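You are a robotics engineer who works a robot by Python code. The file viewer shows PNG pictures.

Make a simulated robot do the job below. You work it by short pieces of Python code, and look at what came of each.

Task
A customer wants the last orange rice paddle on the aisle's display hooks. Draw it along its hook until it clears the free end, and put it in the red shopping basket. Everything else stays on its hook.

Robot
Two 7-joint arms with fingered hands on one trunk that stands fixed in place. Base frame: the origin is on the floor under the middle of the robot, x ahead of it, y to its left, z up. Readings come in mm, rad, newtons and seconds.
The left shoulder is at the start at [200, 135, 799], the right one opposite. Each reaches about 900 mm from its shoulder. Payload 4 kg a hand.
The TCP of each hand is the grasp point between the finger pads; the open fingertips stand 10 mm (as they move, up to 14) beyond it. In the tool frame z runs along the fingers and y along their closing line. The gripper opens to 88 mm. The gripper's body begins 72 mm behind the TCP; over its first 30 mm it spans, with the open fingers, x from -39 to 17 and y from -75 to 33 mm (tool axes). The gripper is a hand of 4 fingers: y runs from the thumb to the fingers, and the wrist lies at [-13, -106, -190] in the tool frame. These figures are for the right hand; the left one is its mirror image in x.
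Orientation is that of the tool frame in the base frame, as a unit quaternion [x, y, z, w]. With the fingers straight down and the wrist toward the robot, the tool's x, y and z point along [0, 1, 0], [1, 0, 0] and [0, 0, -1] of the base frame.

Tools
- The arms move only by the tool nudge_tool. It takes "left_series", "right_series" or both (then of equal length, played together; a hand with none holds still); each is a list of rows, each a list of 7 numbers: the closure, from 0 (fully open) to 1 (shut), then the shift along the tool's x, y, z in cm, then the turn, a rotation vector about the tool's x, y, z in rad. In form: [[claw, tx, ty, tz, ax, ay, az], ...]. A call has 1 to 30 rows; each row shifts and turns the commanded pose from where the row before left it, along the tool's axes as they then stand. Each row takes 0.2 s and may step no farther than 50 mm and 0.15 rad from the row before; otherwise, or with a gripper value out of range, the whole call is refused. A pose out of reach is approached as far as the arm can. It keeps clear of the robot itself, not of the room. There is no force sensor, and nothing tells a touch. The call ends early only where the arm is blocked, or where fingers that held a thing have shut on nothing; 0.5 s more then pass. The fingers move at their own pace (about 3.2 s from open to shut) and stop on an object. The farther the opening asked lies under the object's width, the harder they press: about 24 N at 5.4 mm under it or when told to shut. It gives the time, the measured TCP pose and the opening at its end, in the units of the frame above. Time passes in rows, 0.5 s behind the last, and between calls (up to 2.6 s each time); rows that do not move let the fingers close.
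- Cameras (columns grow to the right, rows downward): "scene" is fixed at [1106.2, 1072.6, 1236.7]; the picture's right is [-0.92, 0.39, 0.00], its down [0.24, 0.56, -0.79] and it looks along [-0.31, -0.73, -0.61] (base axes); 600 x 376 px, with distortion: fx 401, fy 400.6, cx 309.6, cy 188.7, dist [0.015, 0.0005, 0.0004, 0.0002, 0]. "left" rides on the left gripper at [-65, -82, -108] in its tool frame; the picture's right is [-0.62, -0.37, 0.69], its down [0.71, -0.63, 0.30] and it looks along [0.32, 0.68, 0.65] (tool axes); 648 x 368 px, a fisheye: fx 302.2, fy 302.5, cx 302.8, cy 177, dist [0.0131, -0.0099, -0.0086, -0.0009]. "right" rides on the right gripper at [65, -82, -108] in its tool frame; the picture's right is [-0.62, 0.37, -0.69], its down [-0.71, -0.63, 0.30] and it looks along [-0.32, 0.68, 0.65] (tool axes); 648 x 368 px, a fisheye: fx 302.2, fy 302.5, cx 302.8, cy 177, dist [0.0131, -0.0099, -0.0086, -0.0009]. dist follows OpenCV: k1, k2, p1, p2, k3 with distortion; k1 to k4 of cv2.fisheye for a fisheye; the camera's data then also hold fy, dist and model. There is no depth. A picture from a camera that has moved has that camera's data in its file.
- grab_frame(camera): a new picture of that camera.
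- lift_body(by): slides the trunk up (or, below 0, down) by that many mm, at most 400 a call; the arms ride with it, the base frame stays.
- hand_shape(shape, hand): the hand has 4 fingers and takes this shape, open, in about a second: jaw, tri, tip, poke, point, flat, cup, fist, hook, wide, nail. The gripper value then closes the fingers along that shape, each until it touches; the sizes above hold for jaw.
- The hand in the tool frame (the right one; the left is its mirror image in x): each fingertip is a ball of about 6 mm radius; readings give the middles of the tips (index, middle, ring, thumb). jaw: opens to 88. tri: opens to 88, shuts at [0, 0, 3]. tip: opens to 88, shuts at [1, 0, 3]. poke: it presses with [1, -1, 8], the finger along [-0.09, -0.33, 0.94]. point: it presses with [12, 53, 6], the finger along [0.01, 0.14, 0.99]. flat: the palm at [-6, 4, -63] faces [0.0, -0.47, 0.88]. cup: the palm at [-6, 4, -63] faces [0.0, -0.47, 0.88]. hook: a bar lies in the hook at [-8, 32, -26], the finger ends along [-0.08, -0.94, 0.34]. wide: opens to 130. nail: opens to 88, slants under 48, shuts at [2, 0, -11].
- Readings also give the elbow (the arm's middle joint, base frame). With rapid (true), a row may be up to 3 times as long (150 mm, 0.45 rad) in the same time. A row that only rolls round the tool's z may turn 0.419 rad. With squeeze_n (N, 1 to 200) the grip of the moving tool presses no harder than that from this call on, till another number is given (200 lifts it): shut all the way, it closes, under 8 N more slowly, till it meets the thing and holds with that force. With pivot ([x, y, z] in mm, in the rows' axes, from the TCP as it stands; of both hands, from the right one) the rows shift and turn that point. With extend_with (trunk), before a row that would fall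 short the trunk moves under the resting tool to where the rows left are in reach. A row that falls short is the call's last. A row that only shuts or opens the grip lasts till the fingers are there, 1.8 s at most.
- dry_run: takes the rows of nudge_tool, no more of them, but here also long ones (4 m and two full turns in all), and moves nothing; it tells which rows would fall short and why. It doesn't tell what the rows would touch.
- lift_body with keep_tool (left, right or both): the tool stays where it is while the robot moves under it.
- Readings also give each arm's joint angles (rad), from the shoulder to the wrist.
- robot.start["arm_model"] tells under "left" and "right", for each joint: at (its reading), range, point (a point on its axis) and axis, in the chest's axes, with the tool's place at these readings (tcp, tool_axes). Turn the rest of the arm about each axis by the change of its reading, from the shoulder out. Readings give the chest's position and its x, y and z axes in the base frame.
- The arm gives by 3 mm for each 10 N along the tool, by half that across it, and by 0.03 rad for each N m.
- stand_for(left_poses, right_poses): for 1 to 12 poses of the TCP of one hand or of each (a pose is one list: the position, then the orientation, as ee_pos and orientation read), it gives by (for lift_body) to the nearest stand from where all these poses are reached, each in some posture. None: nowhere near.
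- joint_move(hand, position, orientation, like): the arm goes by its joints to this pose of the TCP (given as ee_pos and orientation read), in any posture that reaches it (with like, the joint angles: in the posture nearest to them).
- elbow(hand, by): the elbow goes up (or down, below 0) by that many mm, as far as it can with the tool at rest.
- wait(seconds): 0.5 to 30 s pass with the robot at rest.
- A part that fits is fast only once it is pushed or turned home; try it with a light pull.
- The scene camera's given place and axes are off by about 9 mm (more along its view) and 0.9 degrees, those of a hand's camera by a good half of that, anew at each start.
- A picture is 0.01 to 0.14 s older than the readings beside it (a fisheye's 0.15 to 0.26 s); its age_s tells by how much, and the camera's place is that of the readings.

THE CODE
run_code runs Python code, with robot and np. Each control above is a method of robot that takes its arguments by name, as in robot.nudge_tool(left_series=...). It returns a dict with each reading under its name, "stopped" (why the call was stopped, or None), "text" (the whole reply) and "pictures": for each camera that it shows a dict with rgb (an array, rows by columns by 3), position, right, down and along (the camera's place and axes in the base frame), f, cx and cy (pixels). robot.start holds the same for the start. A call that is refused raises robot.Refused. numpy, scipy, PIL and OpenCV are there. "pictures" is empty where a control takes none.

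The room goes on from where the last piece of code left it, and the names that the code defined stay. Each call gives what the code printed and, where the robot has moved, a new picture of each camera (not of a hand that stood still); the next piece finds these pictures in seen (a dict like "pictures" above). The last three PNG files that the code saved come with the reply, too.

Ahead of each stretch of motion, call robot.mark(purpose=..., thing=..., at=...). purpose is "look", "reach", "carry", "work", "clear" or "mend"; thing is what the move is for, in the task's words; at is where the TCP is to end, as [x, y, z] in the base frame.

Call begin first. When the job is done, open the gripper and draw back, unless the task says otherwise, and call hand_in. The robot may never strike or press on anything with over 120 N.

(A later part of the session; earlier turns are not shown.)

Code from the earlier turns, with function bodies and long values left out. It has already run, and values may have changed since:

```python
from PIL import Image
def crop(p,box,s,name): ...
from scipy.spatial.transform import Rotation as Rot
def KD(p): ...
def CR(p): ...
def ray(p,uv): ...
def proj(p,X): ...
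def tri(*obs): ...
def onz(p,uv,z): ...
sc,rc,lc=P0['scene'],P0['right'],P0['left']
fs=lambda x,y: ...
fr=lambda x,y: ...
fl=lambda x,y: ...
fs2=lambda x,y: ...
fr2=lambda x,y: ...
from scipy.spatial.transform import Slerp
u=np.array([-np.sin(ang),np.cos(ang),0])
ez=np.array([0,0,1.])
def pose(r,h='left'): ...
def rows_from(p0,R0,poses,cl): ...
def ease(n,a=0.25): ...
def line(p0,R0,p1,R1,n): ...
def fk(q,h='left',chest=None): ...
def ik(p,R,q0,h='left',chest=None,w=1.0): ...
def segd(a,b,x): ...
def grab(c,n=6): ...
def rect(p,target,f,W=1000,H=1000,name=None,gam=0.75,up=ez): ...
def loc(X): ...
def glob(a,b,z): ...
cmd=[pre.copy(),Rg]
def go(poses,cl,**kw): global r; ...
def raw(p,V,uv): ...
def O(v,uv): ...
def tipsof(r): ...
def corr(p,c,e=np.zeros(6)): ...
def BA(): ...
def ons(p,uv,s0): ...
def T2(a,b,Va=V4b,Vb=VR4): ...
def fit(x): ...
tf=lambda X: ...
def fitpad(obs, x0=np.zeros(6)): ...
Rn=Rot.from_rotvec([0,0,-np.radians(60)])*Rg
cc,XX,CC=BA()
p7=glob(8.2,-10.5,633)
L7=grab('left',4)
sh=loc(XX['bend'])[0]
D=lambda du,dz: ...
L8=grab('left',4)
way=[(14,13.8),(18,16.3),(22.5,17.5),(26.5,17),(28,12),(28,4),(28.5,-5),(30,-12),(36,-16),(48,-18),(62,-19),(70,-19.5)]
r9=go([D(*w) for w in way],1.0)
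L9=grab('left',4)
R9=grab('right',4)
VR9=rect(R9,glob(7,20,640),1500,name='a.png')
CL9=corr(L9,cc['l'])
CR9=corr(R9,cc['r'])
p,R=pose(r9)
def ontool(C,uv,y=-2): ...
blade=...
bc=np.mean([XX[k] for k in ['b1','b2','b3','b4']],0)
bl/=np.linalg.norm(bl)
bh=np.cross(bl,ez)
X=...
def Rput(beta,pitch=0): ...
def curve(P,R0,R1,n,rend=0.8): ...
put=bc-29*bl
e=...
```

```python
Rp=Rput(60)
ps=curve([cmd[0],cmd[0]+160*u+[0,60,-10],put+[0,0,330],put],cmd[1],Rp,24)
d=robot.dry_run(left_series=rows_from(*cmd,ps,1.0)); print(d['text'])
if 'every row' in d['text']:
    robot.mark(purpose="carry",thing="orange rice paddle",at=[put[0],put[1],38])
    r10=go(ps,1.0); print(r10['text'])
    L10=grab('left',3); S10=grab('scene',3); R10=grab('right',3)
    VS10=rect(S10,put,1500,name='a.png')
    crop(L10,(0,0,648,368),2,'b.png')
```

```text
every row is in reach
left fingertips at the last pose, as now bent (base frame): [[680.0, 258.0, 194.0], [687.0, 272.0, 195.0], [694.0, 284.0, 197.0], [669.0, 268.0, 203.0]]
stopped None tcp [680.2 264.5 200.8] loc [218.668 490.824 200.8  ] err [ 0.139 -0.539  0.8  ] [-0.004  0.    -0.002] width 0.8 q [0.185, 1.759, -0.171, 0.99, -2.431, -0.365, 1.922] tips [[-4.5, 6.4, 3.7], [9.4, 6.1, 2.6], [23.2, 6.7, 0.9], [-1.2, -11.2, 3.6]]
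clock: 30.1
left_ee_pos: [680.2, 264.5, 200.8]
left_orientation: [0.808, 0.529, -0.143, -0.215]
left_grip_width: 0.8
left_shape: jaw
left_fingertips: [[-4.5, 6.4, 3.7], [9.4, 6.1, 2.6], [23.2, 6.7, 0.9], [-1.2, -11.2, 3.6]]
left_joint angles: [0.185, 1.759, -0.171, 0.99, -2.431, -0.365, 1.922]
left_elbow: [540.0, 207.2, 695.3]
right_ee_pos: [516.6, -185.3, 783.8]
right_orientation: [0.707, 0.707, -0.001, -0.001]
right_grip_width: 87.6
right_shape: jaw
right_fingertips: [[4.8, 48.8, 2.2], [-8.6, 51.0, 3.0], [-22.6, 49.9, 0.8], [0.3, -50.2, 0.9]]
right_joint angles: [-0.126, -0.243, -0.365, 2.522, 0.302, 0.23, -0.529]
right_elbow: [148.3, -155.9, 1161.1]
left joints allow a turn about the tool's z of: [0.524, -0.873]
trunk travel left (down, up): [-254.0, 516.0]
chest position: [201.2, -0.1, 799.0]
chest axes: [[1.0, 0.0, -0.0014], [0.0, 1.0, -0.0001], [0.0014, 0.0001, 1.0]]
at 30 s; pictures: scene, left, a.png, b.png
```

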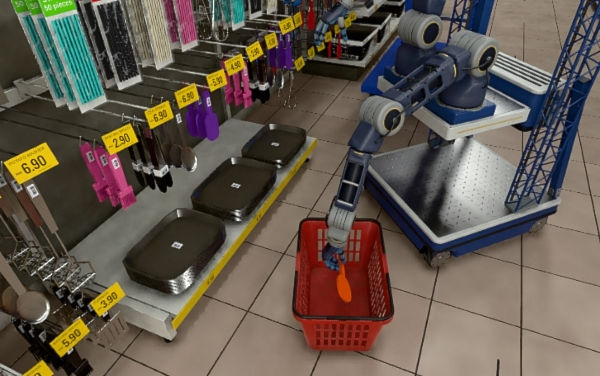

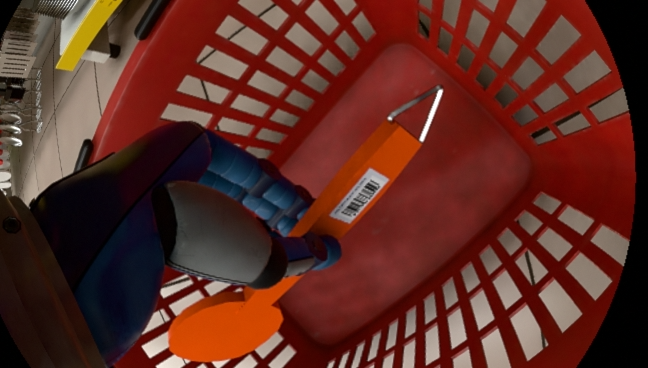

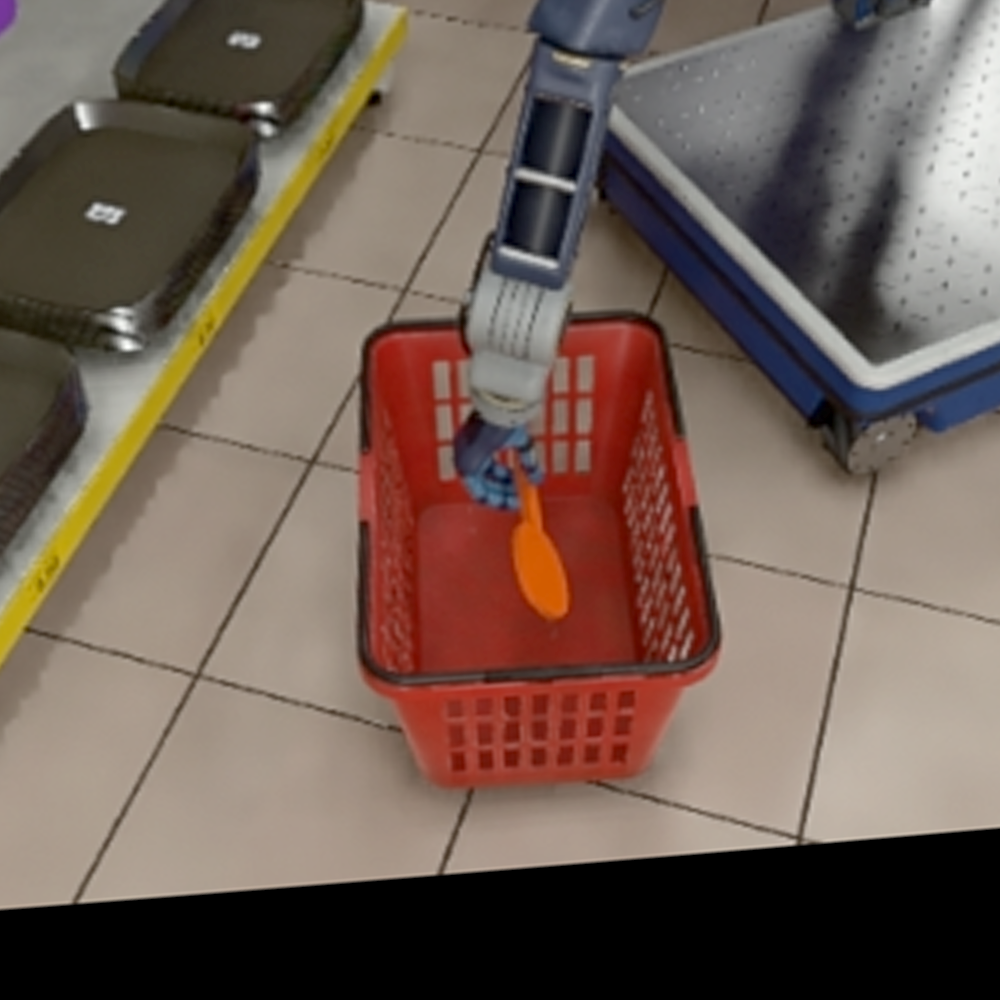

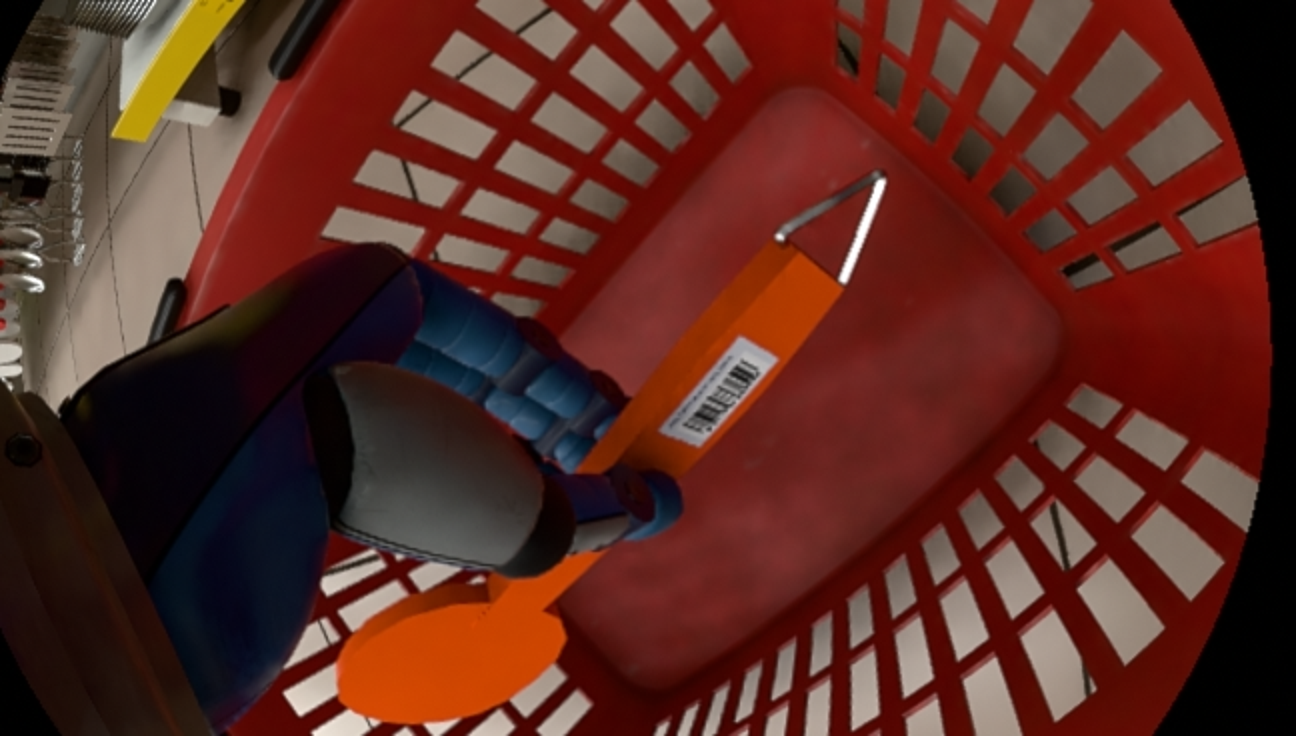

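```python
CL10=corr(L10,cc['l']); zs=[]
for a,b in [((735,372),(865,146)),((755,300),(805,87)),((824,602),(1062,335)),((367,716),(652,690))]:
    X,e=tri((CC['L0'],fl(*a)),(CL10,((b[0]+.5)/2-.5,(b[1]+.5)/2-.5))); print(X,e); zs.append(X[2])
print(tri((CC['S'],fs2(335,452)),(CL10,(432.3,72.8))))
if -8<np.median(zs)<12:
    robot.mark(purpose="carry",thing="orange rice paddle",at=[put[0],put[1],41])
    r11=robot.lift_body(by=-160); print(r11['text'])
    L11=grab('left',3); S11=grab('scene',3)
    VS11=rect(S11,put-[0,0,100],2200,name='a.png')
```

```text
[666.41  141.267  80.001] [3.2, 3.2]
[710.352  98.586   4.356] [1.2, 1.2]
[531.324 182.855  -1.909] [4.8, 4.8]
[668.62  485.979  -1.192] [0.1, 0.1]
(array([669.374, 116.75 , -29.448]), [5.2, 5.2])
clock: 32.6
left_ee_pos: [679.4, 264.9, 40.6]
left_orientation: [0.808, 0.529, -0.143, -0.215]
left_grip_width: 0.8
left_shape: jaw
left_fingertips: [[-4.5, 6.4, 3.7], [9.4, 6.1, 2.6], [23.2, 6.7, 0.9], [-1.2, -11.2, 3.6]]
left_joint angles: [0.185, 1.758, -0.175, 0.993, -2.419, -0.367, 1.915]
left_elbow: [538.9, 206.6, 535.7]
right_ee_pos: [517.1, -187.8, 625.8]
right_orientation: [0.707, 0.707, -0.001, -0.001]
right_grip_width: 87.6
right_shape: jaw
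right_fingertips: [[4.8, 48.8, 2.2], [-8.6, 51.0, 3.0], [-22.6, 49.9, 0.8], [0.3, -50.2, 0.9]]
right_joint angles: [-0.122, -0.244, -0.365, 2.52, 0.304, 0.234, -0.534]
right_elbow: [147.1, -158.0, 997.4]
trunk travel left (down, up): [-94.0, 676.0]
chest position: [201.1, -0.4, 638.2]
chest axes: [[1.0, 0.0, -0.0014], [0.0, 1.0, -0.0001], [0.0014, 0.0001, 1.0]]
at 33 s; pictures: scene, right, left, a.png
```

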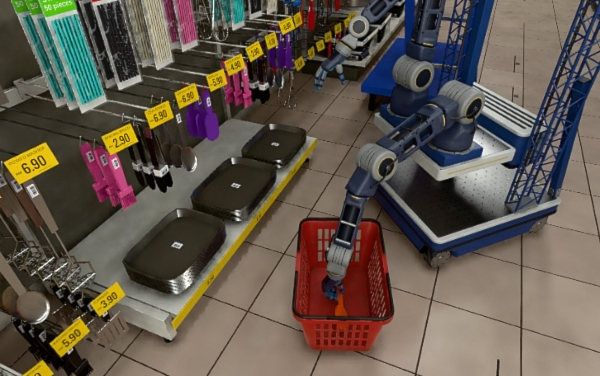

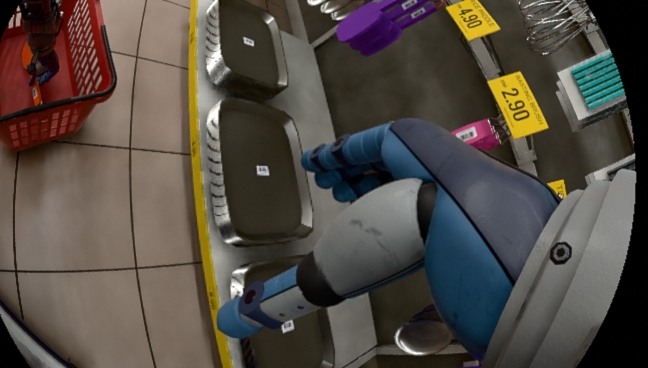

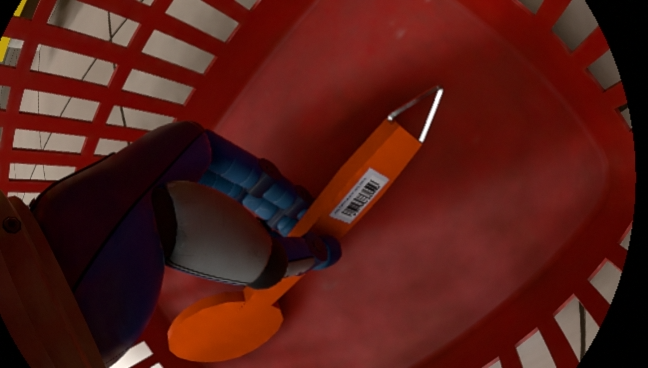

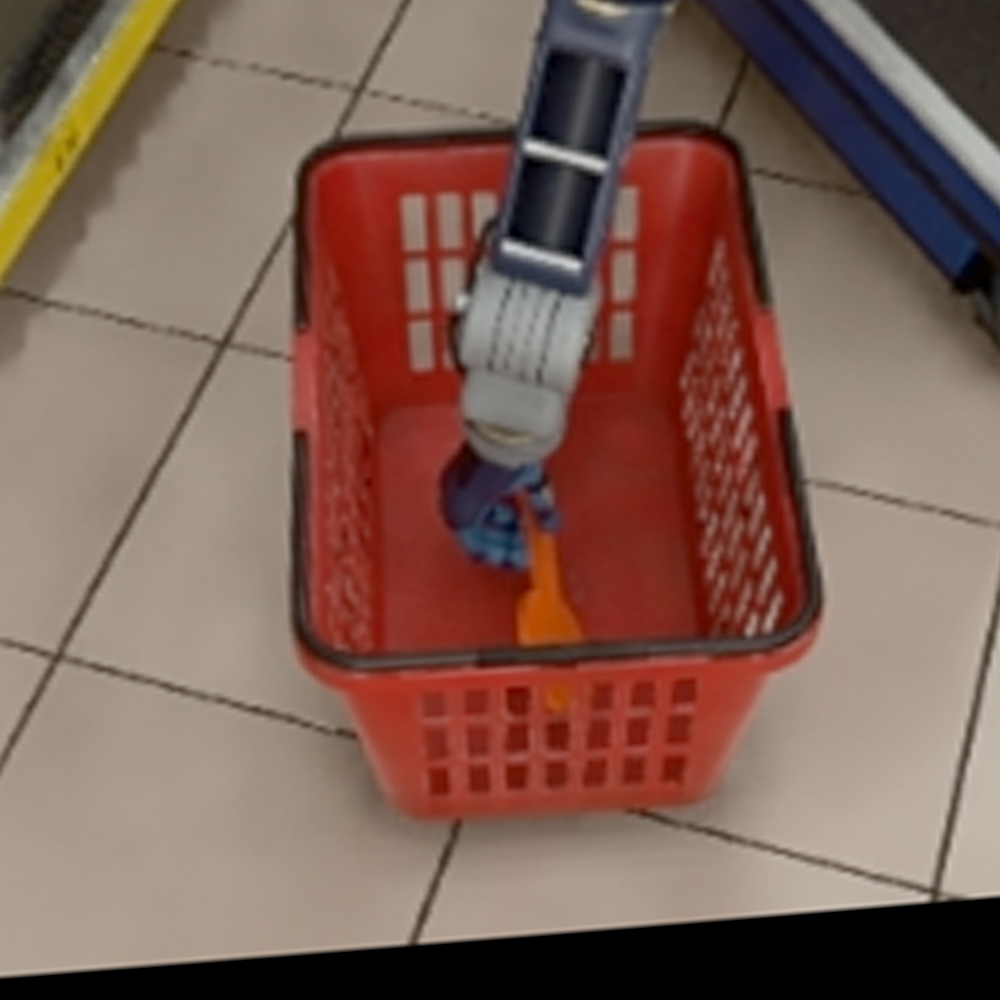

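```python
print('speck',tri((CL10,(432.3,72.8)),(corr(L11,cc['l']),(400,33))))
cmd[0]=cmd[0]-160*ez
p12=cmd[0]-4*ez
robot.mark(purpose="clear",thing="orange rice paddle",at=p12.tolist())
r12=go([(cmd[0]-2*ez,Rp),(p12,Rp),(p12,Rp)],[1,1,0.5])
```

```text
speck (array([681.661, 123.023, -34.492]), [13.7, 13.7])
stopped None tcp [680.6 263.6  36. ] loc [218.325 489.9    36.   ] err [ 0.539 -1.439 -0.   ] [-0.003 -0.001 -0.002] width 43.6 q [0.182, 1.77, -0.178, 0.977, -2.417, -0.368, 1.918] tips [[-4.8, 27.9, 2.5], [8.5, 28.3, 3.0], [22.8, 28.0, -0.6], [0.2, -29.1, 2.2]]
at 34 s; pictures: scene, left
```

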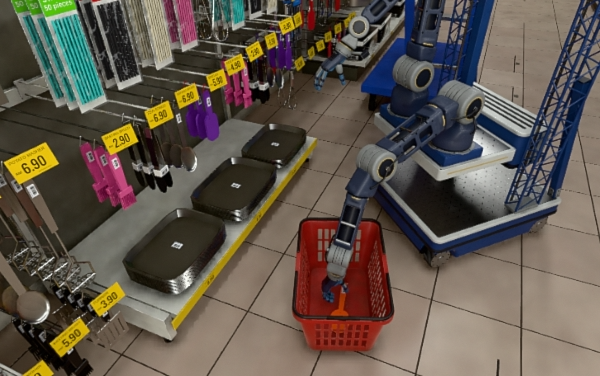

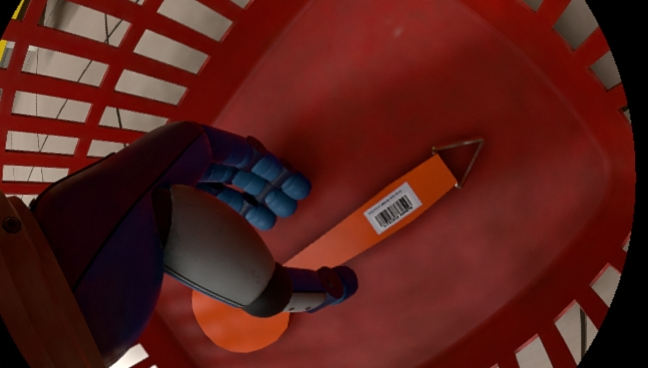

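```python
p13=cmd[0]+340*ez
ps=line(*cmd,p13,Rp,12); cl=np.r_[0.5,0.5,np.linspace(0.44,0,8),0,0]
d=robot.dry_run(left_series=rows_from(*cmd,ps,cl)); print(d['text'])
if 'every row' in d['text']:
    robot.mark(purpose="clear",thing="orange rice paddle",at=p13.tolist())
    r13=go(ps,cl)
    S13=grab('scene',4); R13=grab('right',3)
    df=np.clip(3*np.abs(S13['rgb'].astype(int)-sc['rgb']),0,255).astype(np.uint8)
    Image.fromarray(np.vstack([S13['rgb'],df])).resize((1200,1504),Image.BICUBIC).save('a.png')
    crop(R13,(0,0,648,368),2,'b.png')
```

```text
every row is in reach
left fingertips at the last pose, as now bent (base frame): [[699.0, 251.0, 359.0], [705.0, 264.0, 359.0], [712.0, 276.0, 362.0], [657.0, 275.0, 389.0]]
stopped None tcp [680.4 264.8 376.5] loc [219.02  490.899 376.5  ] err [ 0.339 -0.239  0.5  ] [-0.003 -0.001 -0.002] width 85.8 q [0.049, 0.906, -0.332, 1.686, -2.485, -0.572, 1.93] tips [[-5.2, 49.2, 1.9], [9.1, 50.2, 2.6], [24.1, 49.8, 0.1], [-0.2, -49.3, 0.7]]
at 37 s; pictures: scene, left, a.png, b.png
```

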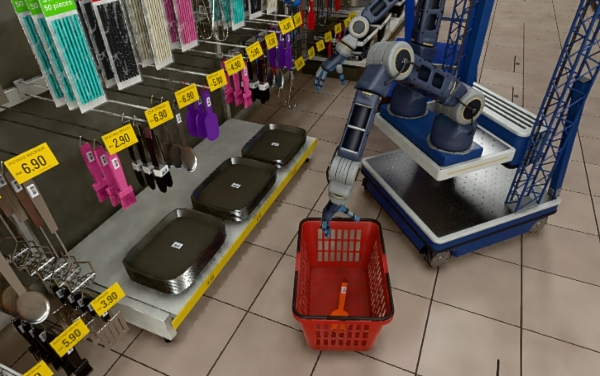

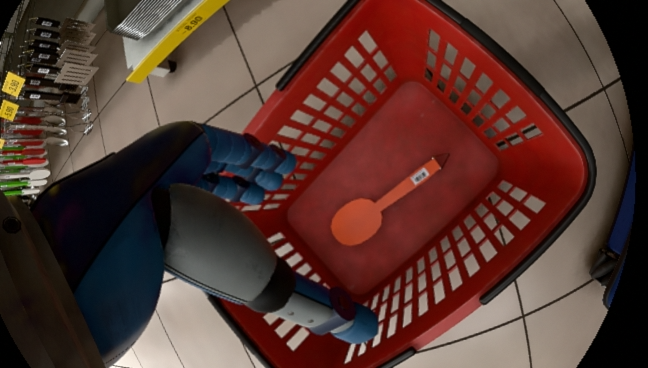

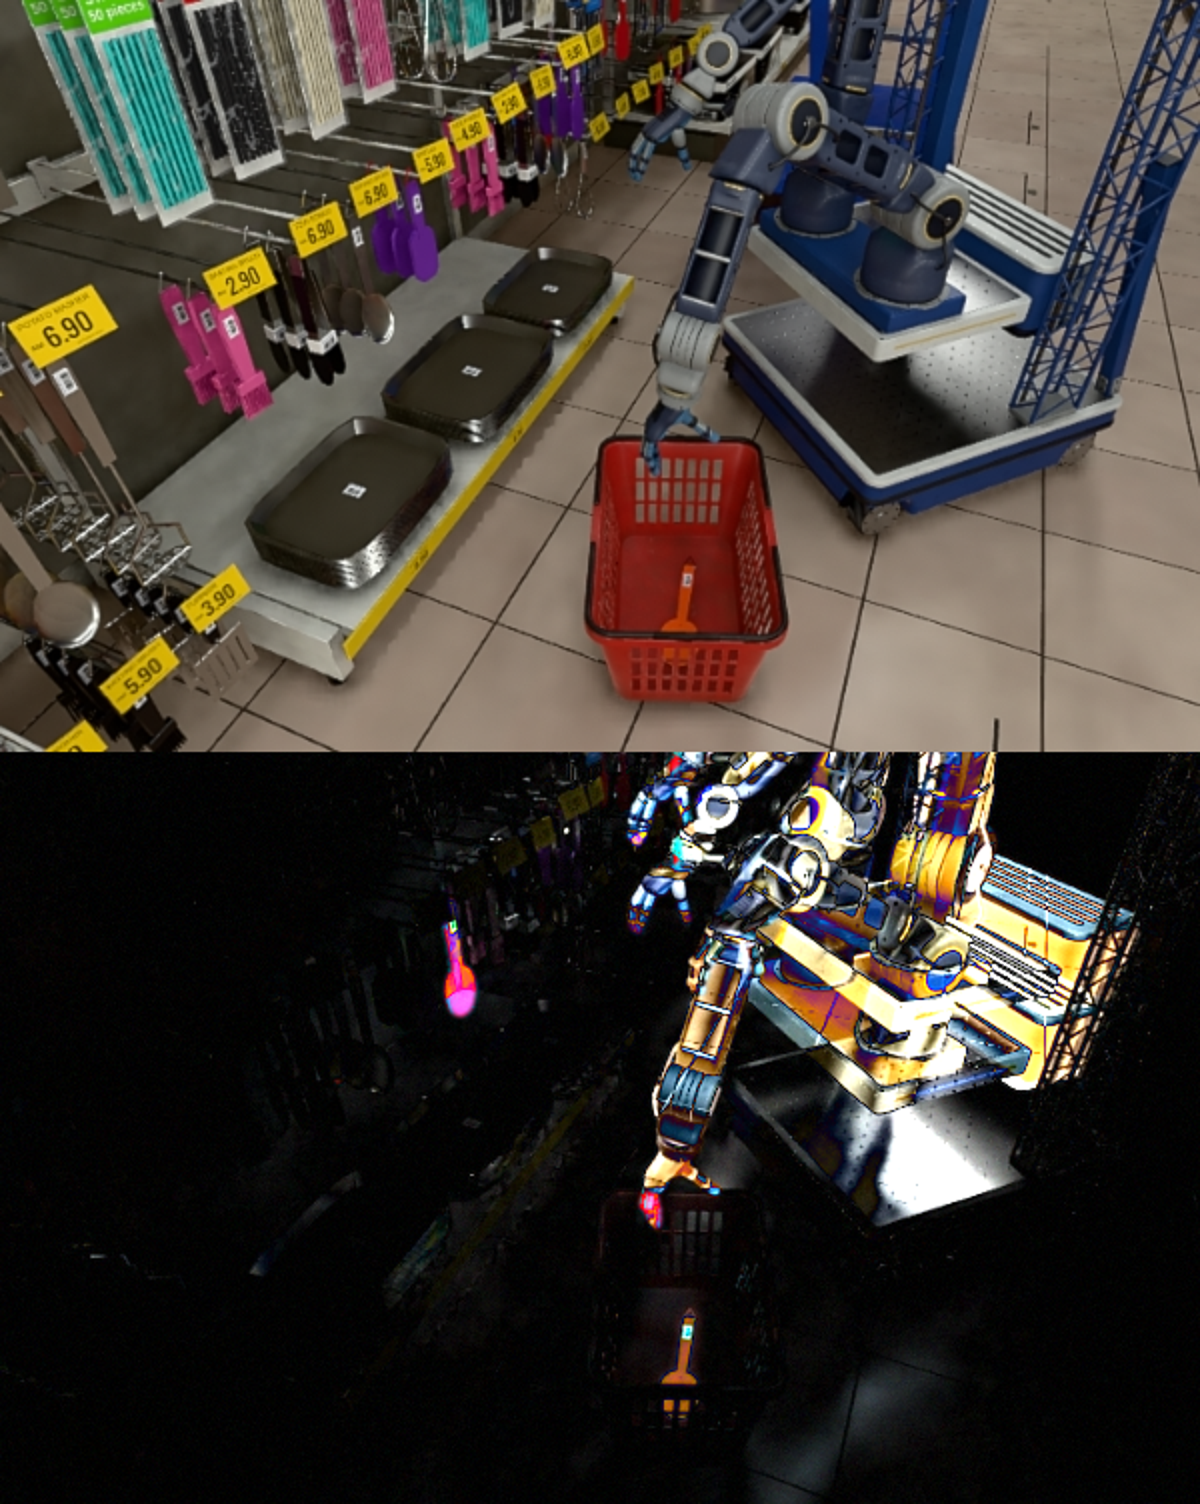

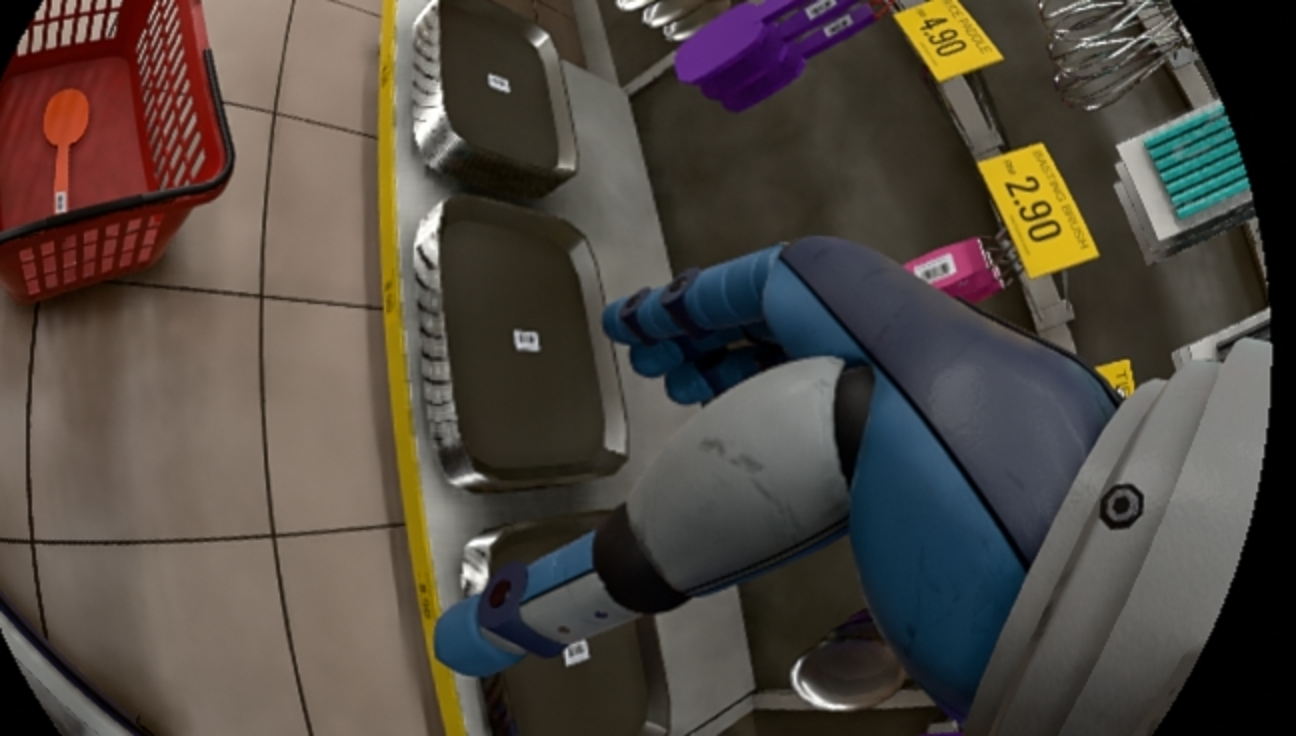

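Request:
hand_in()

```text
Handed in.
```

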